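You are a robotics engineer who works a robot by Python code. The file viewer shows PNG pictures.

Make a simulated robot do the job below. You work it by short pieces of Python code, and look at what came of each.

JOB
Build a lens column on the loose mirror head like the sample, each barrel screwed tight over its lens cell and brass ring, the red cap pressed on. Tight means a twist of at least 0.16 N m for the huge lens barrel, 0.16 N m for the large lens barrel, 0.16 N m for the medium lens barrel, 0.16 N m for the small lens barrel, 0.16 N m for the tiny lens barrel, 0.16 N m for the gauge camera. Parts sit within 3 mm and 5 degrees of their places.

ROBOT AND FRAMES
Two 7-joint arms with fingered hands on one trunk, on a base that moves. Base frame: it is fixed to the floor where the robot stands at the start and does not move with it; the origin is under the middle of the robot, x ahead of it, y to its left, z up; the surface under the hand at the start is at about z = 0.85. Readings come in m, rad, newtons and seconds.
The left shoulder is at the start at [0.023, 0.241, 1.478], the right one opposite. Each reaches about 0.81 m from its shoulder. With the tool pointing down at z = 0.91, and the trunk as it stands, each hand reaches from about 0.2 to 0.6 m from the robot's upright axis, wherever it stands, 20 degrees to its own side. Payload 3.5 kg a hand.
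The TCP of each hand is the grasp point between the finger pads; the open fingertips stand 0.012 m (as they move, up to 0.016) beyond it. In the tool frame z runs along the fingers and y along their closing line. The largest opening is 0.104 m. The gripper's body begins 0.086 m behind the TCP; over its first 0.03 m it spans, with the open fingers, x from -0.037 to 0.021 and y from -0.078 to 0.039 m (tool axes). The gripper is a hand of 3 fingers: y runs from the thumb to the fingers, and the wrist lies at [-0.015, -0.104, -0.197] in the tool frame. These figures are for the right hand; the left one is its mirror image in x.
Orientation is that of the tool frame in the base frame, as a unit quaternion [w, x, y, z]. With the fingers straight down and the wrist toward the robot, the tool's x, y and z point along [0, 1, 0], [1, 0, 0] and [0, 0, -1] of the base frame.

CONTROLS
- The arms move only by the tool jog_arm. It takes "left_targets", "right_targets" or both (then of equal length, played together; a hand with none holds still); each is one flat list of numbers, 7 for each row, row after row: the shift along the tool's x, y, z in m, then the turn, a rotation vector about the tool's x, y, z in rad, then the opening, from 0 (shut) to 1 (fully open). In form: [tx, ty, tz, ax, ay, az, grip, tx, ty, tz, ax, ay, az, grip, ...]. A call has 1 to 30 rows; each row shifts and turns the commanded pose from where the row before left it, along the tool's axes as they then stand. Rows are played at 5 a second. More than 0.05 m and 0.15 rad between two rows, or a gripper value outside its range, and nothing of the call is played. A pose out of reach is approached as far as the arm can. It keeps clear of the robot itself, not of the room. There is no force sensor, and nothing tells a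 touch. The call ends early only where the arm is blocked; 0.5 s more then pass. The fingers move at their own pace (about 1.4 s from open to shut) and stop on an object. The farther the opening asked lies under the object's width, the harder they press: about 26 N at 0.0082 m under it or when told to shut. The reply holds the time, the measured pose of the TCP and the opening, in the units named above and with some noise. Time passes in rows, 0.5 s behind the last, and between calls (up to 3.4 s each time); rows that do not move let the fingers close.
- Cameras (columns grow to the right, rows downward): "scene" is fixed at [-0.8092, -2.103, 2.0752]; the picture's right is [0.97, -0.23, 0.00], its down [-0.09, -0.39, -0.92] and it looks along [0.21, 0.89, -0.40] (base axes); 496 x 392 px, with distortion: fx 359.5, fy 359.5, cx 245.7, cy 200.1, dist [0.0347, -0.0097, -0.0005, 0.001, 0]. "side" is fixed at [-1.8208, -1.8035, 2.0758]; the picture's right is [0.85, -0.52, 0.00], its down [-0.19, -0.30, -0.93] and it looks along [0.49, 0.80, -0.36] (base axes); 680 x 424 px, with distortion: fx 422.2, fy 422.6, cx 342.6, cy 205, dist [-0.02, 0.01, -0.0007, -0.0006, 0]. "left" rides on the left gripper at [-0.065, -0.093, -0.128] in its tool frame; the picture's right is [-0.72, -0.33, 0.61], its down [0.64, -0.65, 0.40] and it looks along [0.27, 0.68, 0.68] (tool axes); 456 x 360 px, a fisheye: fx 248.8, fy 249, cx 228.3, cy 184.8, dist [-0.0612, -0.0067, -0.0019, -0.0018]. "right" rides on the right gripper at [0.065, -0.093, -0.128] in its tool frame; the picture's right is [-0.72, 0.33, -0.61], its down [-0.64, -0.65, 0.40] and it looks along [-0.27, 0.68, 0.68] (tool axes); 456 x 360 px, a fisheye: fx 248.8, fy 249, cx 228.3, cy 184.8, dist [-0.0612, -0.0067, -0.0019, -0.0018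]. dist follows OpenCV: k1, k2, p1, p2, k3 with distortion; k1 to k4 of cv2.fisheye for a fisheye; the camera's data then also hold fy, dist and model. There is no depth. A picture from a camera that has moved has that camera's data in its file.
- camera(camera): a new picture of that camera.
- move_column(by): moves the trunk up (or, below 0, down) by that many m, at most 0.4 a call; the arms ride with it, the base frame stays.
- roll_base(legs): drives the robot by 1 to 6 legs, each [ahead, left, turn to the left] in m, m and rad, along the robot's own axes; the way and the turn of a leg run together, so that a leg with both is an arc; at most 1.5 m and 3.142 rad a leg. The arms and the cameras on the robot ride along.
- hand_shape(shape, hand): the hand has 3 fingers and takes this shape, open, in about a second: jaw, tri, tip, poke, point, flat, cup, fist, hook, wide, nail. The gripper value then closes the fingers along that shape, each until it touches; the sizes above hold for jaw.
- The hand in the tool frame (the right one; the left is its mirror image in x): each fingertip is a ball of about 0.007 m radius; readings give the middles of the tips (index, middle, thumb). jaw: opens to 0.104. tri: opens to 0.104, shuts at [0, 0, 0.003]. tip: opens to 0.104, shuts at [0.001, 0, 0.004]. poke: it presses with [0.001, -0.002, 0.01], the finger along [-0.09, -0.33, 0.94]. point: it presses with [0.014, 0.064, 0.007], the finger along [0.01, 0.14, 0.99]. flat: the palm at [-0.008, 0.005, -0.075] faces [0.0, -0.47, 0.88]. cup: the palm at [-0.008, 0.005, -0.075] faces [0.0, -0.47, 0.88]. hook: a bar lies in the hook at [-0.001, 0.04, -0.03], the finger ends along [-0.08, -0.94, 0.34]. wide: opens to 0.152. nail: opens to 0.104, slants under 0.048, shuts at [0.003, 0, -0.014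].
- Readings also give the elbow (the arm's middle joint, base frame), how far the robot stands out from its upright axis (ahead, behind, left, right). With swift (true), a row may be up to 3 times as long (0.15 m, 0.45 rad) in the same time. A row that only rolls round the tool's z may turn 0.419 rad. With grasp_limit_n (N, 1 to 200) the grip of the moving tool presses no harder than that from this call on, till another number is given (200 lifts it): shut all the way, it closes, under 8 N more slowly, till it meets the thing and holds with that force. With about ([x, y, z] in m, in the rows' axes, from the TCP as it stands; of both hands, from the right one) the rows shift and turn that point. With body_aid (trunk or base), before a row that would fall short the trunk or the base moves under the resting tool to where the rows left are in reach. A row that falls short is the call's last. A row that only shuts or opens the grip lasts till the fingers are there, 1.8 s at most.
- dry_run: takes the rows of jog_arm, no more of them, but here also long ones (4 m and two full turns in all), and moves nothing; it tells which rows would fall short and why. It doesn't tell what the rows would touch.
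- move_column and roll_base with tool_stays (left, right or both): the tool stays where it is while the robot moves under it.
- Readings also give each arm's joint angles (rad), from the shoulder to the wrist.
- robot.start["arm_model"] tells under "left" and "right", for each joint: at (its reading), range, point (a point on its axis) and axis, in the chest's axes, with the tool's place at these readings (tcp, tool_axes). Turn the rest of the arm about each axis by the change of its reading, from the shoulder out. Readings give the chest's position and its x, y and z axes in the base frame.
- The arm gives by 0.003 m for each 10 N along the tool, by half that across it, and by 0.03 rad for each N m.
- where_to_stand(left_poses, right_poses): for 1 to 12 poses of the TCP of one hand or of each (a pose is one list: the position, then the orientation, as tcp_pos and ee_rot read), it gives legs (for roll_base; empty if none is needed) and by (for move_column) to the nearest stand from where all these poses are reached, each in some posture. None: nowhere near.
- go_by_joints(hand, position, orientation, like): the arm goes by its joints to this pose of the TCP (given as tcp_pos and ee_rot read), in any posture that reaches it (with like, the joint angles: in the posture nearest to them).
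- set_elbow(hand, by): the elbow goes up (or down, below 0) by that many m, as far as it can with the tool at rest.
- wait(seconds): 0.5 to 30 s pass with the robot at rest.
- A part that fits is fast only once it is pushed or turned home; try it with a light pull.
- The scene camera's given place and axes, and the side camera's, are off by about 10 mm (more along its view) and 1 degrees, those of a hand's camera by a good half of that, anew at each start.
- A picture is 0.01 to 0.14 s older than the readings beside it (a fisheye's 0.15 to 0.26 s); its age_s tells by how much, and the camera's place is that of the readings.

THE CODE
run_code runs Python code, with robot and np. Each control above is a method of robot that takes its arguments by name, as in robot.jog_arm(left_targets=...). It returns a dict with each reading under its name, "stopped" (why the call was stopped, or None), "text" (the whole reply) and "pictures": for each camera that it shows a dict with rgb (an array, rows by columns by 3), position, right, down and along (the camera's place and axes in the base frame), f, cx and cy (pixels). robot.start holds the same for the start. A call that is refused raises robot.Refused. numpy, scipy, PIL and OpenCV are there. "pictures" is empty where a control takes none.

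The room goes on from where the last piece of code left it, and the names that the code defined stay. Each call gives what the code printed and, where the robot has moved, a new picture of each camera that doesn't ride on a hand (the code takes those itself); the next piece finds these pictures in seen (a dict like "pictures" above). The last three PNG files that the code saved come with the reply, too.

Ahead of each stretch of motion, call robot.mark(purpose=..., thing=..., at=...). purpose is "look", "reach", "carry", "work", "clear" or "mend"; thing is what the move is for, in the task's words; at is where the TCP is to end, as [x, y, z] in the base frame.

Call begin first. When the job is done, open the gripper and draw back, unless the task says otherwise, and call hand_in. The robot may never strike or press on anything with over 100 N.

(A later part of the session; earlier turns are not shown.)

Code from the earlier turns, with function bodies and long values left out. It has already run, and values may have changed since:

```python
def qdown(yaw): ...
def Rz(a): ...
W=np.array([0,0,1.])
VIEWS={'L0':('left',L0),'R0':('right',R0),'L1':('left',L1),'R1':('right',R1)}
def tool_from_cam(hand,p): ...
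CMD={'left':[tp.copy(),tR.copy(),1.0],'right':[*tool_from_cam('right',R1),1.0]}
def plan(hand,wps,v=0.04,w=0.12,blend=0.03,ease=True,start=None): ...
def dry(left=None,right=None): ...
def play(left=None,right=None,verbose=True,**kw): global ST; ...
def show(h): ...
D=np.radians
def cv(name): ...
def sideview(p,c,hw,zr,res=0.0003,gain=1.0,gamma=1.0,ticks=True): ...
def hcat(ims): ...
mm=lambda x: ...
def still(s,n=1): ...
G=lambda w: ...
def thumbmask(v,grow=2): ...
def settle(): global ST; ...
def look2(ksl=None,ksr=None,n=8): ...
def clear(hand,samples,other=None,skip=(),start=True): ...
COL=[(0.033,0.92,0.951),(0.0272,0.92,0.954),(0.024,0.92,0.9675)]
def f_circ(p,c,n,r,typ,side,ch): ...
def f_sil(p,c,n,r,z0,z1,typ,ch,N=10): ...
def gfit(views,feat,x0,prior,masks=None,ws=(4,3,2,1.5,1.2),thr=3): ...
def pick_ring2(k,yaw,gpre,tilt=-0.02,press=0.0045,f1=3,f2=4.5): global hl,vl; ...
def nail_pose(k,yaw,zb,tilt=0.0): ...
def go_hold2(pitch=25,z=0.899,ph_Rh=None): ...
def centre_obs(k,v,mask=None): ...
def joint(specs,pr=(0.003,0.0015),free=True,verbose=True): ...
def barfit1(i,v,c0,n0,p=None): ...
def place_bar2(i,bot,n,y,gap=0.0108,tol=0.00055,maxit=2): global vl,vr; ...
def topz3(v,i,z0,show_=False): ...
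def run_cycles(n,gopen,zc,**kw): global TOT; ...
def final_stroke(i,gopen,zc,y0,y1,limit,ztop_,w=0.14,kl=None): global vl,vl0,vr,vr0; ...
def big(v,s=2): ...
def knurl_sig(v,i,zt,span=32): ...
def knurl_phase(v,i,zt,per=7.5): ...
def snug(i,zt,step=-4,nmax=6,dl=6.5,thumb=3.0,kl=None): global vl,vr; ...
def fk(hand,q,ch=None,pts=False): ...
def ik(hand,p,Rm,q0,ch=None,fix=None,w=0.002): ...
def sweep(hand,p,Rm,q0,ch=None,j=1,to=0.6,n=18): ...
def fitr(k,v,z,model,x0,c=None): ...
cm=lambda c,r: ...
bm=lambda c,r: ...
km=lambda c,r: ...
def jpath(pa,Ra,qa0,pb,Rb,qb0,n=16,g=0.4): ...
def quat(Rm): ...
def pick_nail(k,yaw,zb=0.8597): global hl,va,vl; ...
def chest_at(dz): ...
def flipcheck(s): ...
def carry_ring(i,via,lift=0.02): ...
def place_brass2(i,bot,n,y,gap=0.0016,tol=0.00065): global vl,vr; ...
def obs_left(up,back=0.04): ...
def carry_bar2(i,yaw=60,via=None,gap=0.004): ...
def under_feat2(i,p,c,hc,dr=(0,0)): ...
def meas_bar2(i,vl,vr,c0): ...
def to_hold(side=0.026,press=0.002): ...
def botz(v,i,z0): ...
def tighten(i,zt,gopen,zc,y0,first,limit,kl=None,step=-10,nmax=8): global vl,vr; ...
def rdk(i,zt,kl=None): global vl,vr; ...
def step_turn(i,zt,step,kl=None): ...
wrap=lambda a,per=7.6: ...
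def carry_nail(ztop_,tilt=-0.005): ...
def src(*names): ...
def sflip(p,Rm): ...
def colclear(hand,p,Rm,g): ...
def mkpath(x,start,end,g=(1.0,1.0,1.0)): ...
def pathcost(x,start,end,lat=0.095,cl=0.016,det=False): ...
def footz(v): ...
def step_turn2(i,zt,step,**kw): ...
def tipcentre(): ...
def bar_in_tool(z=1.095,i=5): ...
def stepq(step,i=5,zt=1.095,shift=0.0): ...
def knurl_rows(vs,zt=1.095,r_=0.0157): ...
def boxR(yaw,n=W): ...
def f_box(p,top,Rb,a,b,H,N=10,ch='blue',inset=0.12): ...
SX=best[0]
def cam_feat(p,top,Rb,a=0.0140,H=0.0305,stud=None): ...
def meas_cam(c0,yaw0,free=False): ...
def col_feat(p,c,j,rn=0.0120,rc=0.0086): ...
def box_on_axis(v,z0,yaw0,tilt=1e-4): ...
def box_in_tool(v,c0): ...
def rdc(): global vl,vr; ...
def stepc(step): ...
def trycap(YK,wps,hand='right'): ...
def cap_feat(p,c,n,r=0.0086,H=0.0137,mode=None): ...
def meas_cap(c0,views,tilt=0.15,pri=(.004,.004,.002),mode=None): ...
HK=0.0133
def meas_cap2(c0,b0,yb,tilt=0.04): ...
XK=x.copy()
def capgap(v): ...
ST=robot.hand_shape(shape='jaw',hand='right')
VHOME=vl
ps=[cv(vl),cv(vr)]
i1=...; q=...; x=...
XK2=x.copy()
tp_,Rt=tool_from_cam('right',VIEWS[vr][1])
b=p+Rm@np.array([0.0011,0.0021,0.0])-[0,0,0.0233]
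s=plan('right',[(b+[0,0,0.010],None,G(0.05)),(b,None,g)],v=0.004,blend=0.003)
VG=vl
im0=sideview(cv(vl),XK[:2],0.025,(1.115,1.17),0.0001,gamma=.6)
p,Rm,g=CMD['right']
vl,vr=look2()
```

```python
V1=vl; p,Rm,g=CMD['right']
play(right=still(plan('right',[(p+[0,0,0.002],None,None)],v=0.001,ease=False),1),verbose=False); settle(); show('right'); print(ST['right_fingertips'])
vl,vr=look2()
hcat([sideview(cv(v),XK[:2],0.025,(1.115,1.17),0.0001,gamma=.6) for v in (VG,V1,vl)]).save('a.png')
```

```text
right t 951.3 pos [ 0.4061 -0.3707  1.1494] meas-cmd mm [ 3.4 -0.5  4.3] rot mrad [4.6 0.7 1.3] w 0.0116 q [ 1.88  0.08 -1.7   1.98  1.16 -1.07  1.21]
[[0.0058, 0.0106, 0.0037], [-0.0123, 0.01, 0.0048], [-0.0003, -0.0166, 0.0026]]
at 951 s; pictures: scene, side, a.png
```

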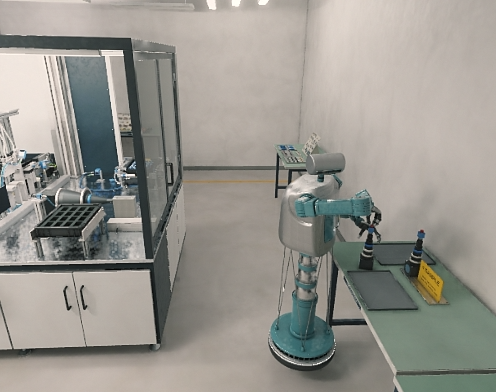

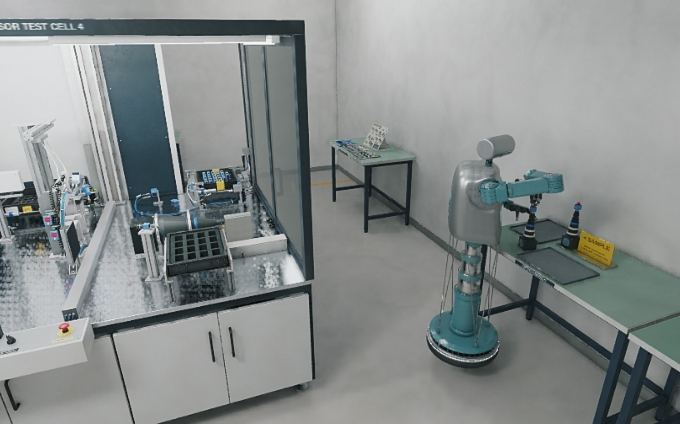

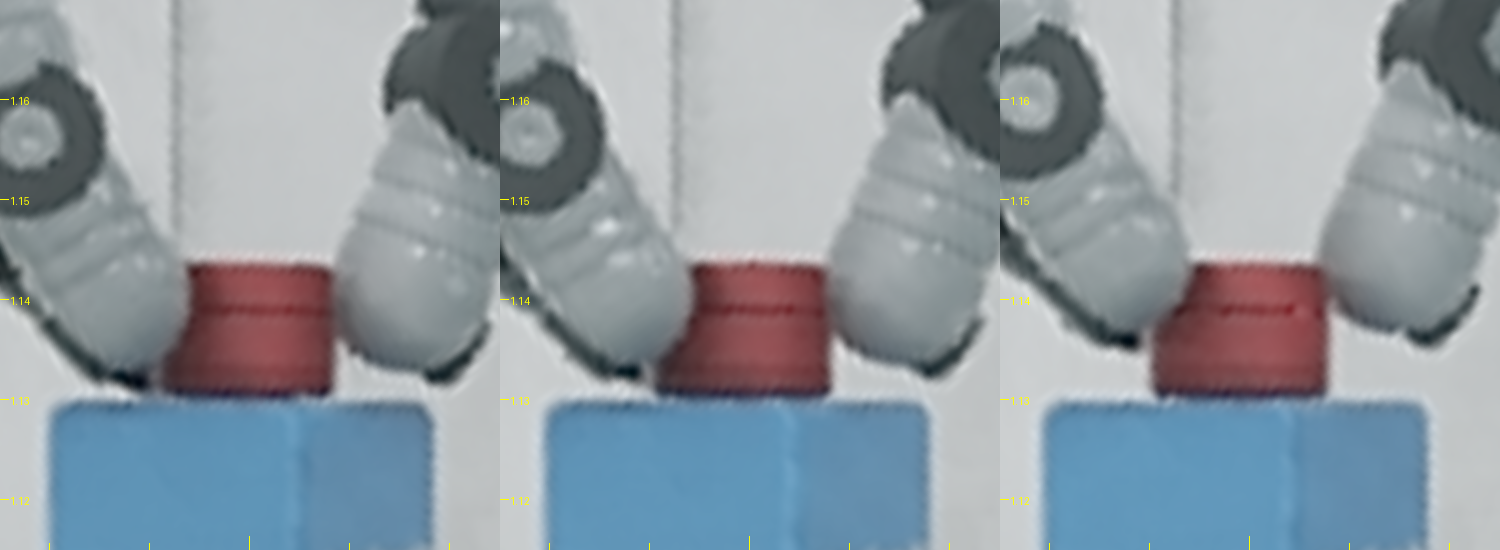

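```python
COL.append((0.009,1.09,1.144))
p,Rm,g=CMD['right']; g=G(0.05)
sr=[(p,Rm,G(0.03))]+plan('right',[(p+[0,0,0.03],None,g),(np.array([0.345,-0.50,1.17]),qdown(D(10)),1.0)],v=0.025,blend=0.015,start=(p,Rm,G(0.03)))
pl,Rl,_=CMD['left']
for d,rz in (([0.02,0.06,-0.03],0),([0.0,0.06,-0.04],0),([0.03,0.06,-0.04],-15),([0.04,0.06,-0.04],-25)):
    Re=Rz(D(rz))@Rl; sl=plan('left',[(pl+d,Re,1.0)],v=0.016); print(d,rz,np.round(sflip(pl+d,Re),3),round(colclear('left',pl+d,Re,1.0)*1e3)); flipcheck(sl); dry(sl)
clear('right',sr,[CMD['left']],start=False); print(round(colclear('right',*sr[-1])*1e3)); dry(right=sr)
```

```text
[0.02, 0.06, -0.03] 0 [0.155 0.325] 94
flip dist [12, 10, 8, 6, 5, 5] q end [-0.71  0.4   0.36  2.17  1.66 -0.71  0.02]
dry every row is in reach
[0.0, 0.06, -0.04] 0 [0.141 0.322] 79
flip dist [12, 11, 10, 9, 9, 9] q end [-0.75  0.36  0.32  2.18  1.66 -0.68 -0.04]
dry every row is in reach
[0.03, 0.06, -0.04] -15 [0.195 0.372] 85
flip dist [12, 10, 8, 40, 39, 39] q end [-0.53  0.53  0.33  1.97  1.82 -0.97 -0.12]
dry every row is in reach
[0.04, 0.06, -0.04] -25 [0.217 0.403] 82
flip dist [12, 10, 36, 34, 32, 30, 30] q end [-0.38  0.61  0.28  1.83  1.89 -1.14 -0.18]
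dry every row is in reach
right rows 9 wrist 0.331..0.365 column 4@0 chest 57@1
92
dry every row is in reach
at 951 s; pictures: scene, side
```

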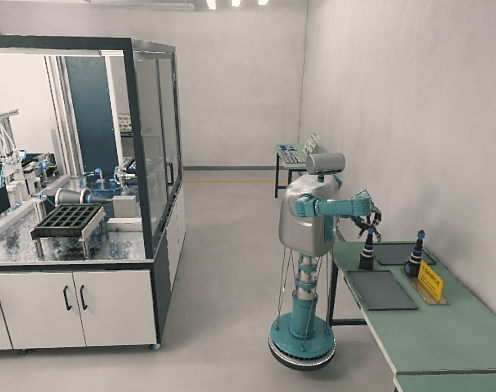

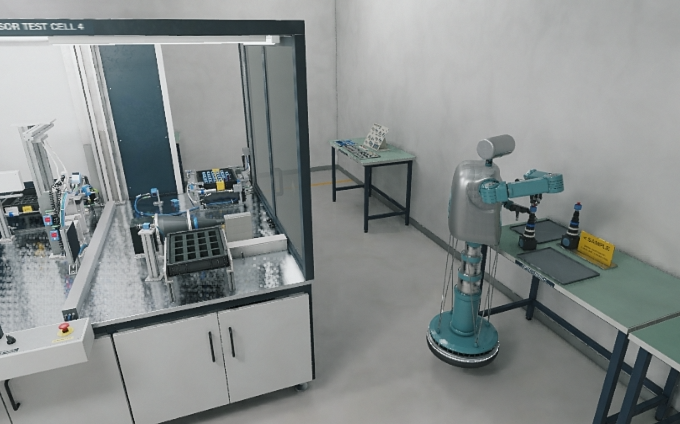

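```python
sl=plan('left',[(pl+[0.012,0.062,-0.025],None,1.0)],v=0.011)
robot.mark(purpose='clear',thing='lens column',at=[0.347,-0.50,1.174])
play([(pl,Rl,1.0)]+sl,sr); settle()
vl,vr=look2()
i1=hcat([sideview(cv(vl),np.array([0.4038,-0.372]),0.06,(0.84,1.17),0.0004,gamma=.6),sideview(cv(vl),SX[:2],0.06,(0.847,1.177),0.0004,gamma=.6),sideview(cv(vr),np.array([0.4038,-0.372]),0.06,(0.84,1.17),0.0004,gamma=.6)])
i1.save('a.png'); hcat([big(vl,1),big(vr,1)]).save('b.png')
```

```text
left t 954.7 pos [ 0.4493 -0.253   0.9908] meas-cmd mm [-0.  -0.3 -1.2] rot mrad [1.6 2.1 1.3] w 0.1019 q [-0.75  0.42  0.35  2.2   1.67 -0.67  0.03]
right t 954.7 pos [ 0.3466 -0.499   1.1734] meas-cmd mm [1.6 1.  3.4] rot mrad [ 3.4 -0.8 -2.3] w 0.0955 q [ 1.9   0.57 -1.7   2.13  1.37 -0.95  0.73]
at 961 s; pictures: scene, side, a.png, b.png
```

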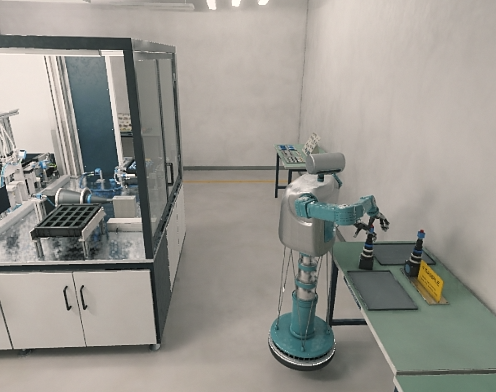

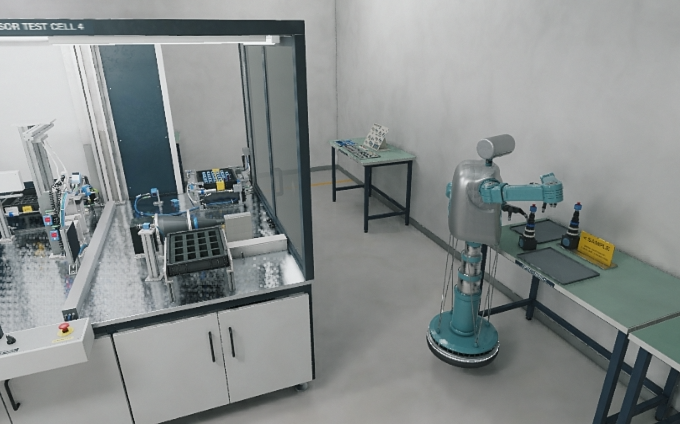

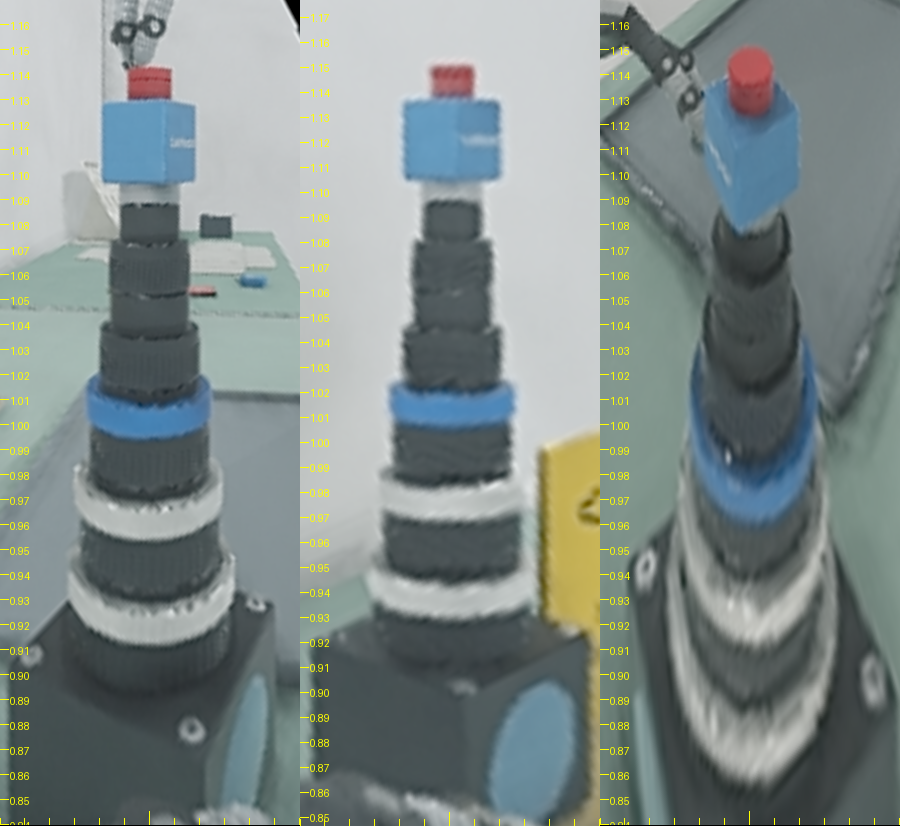

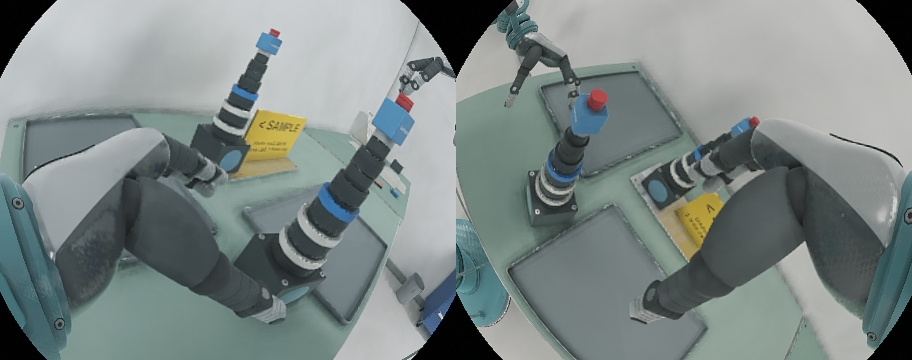

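Request:
hand_in()

```text
Handed in.
```

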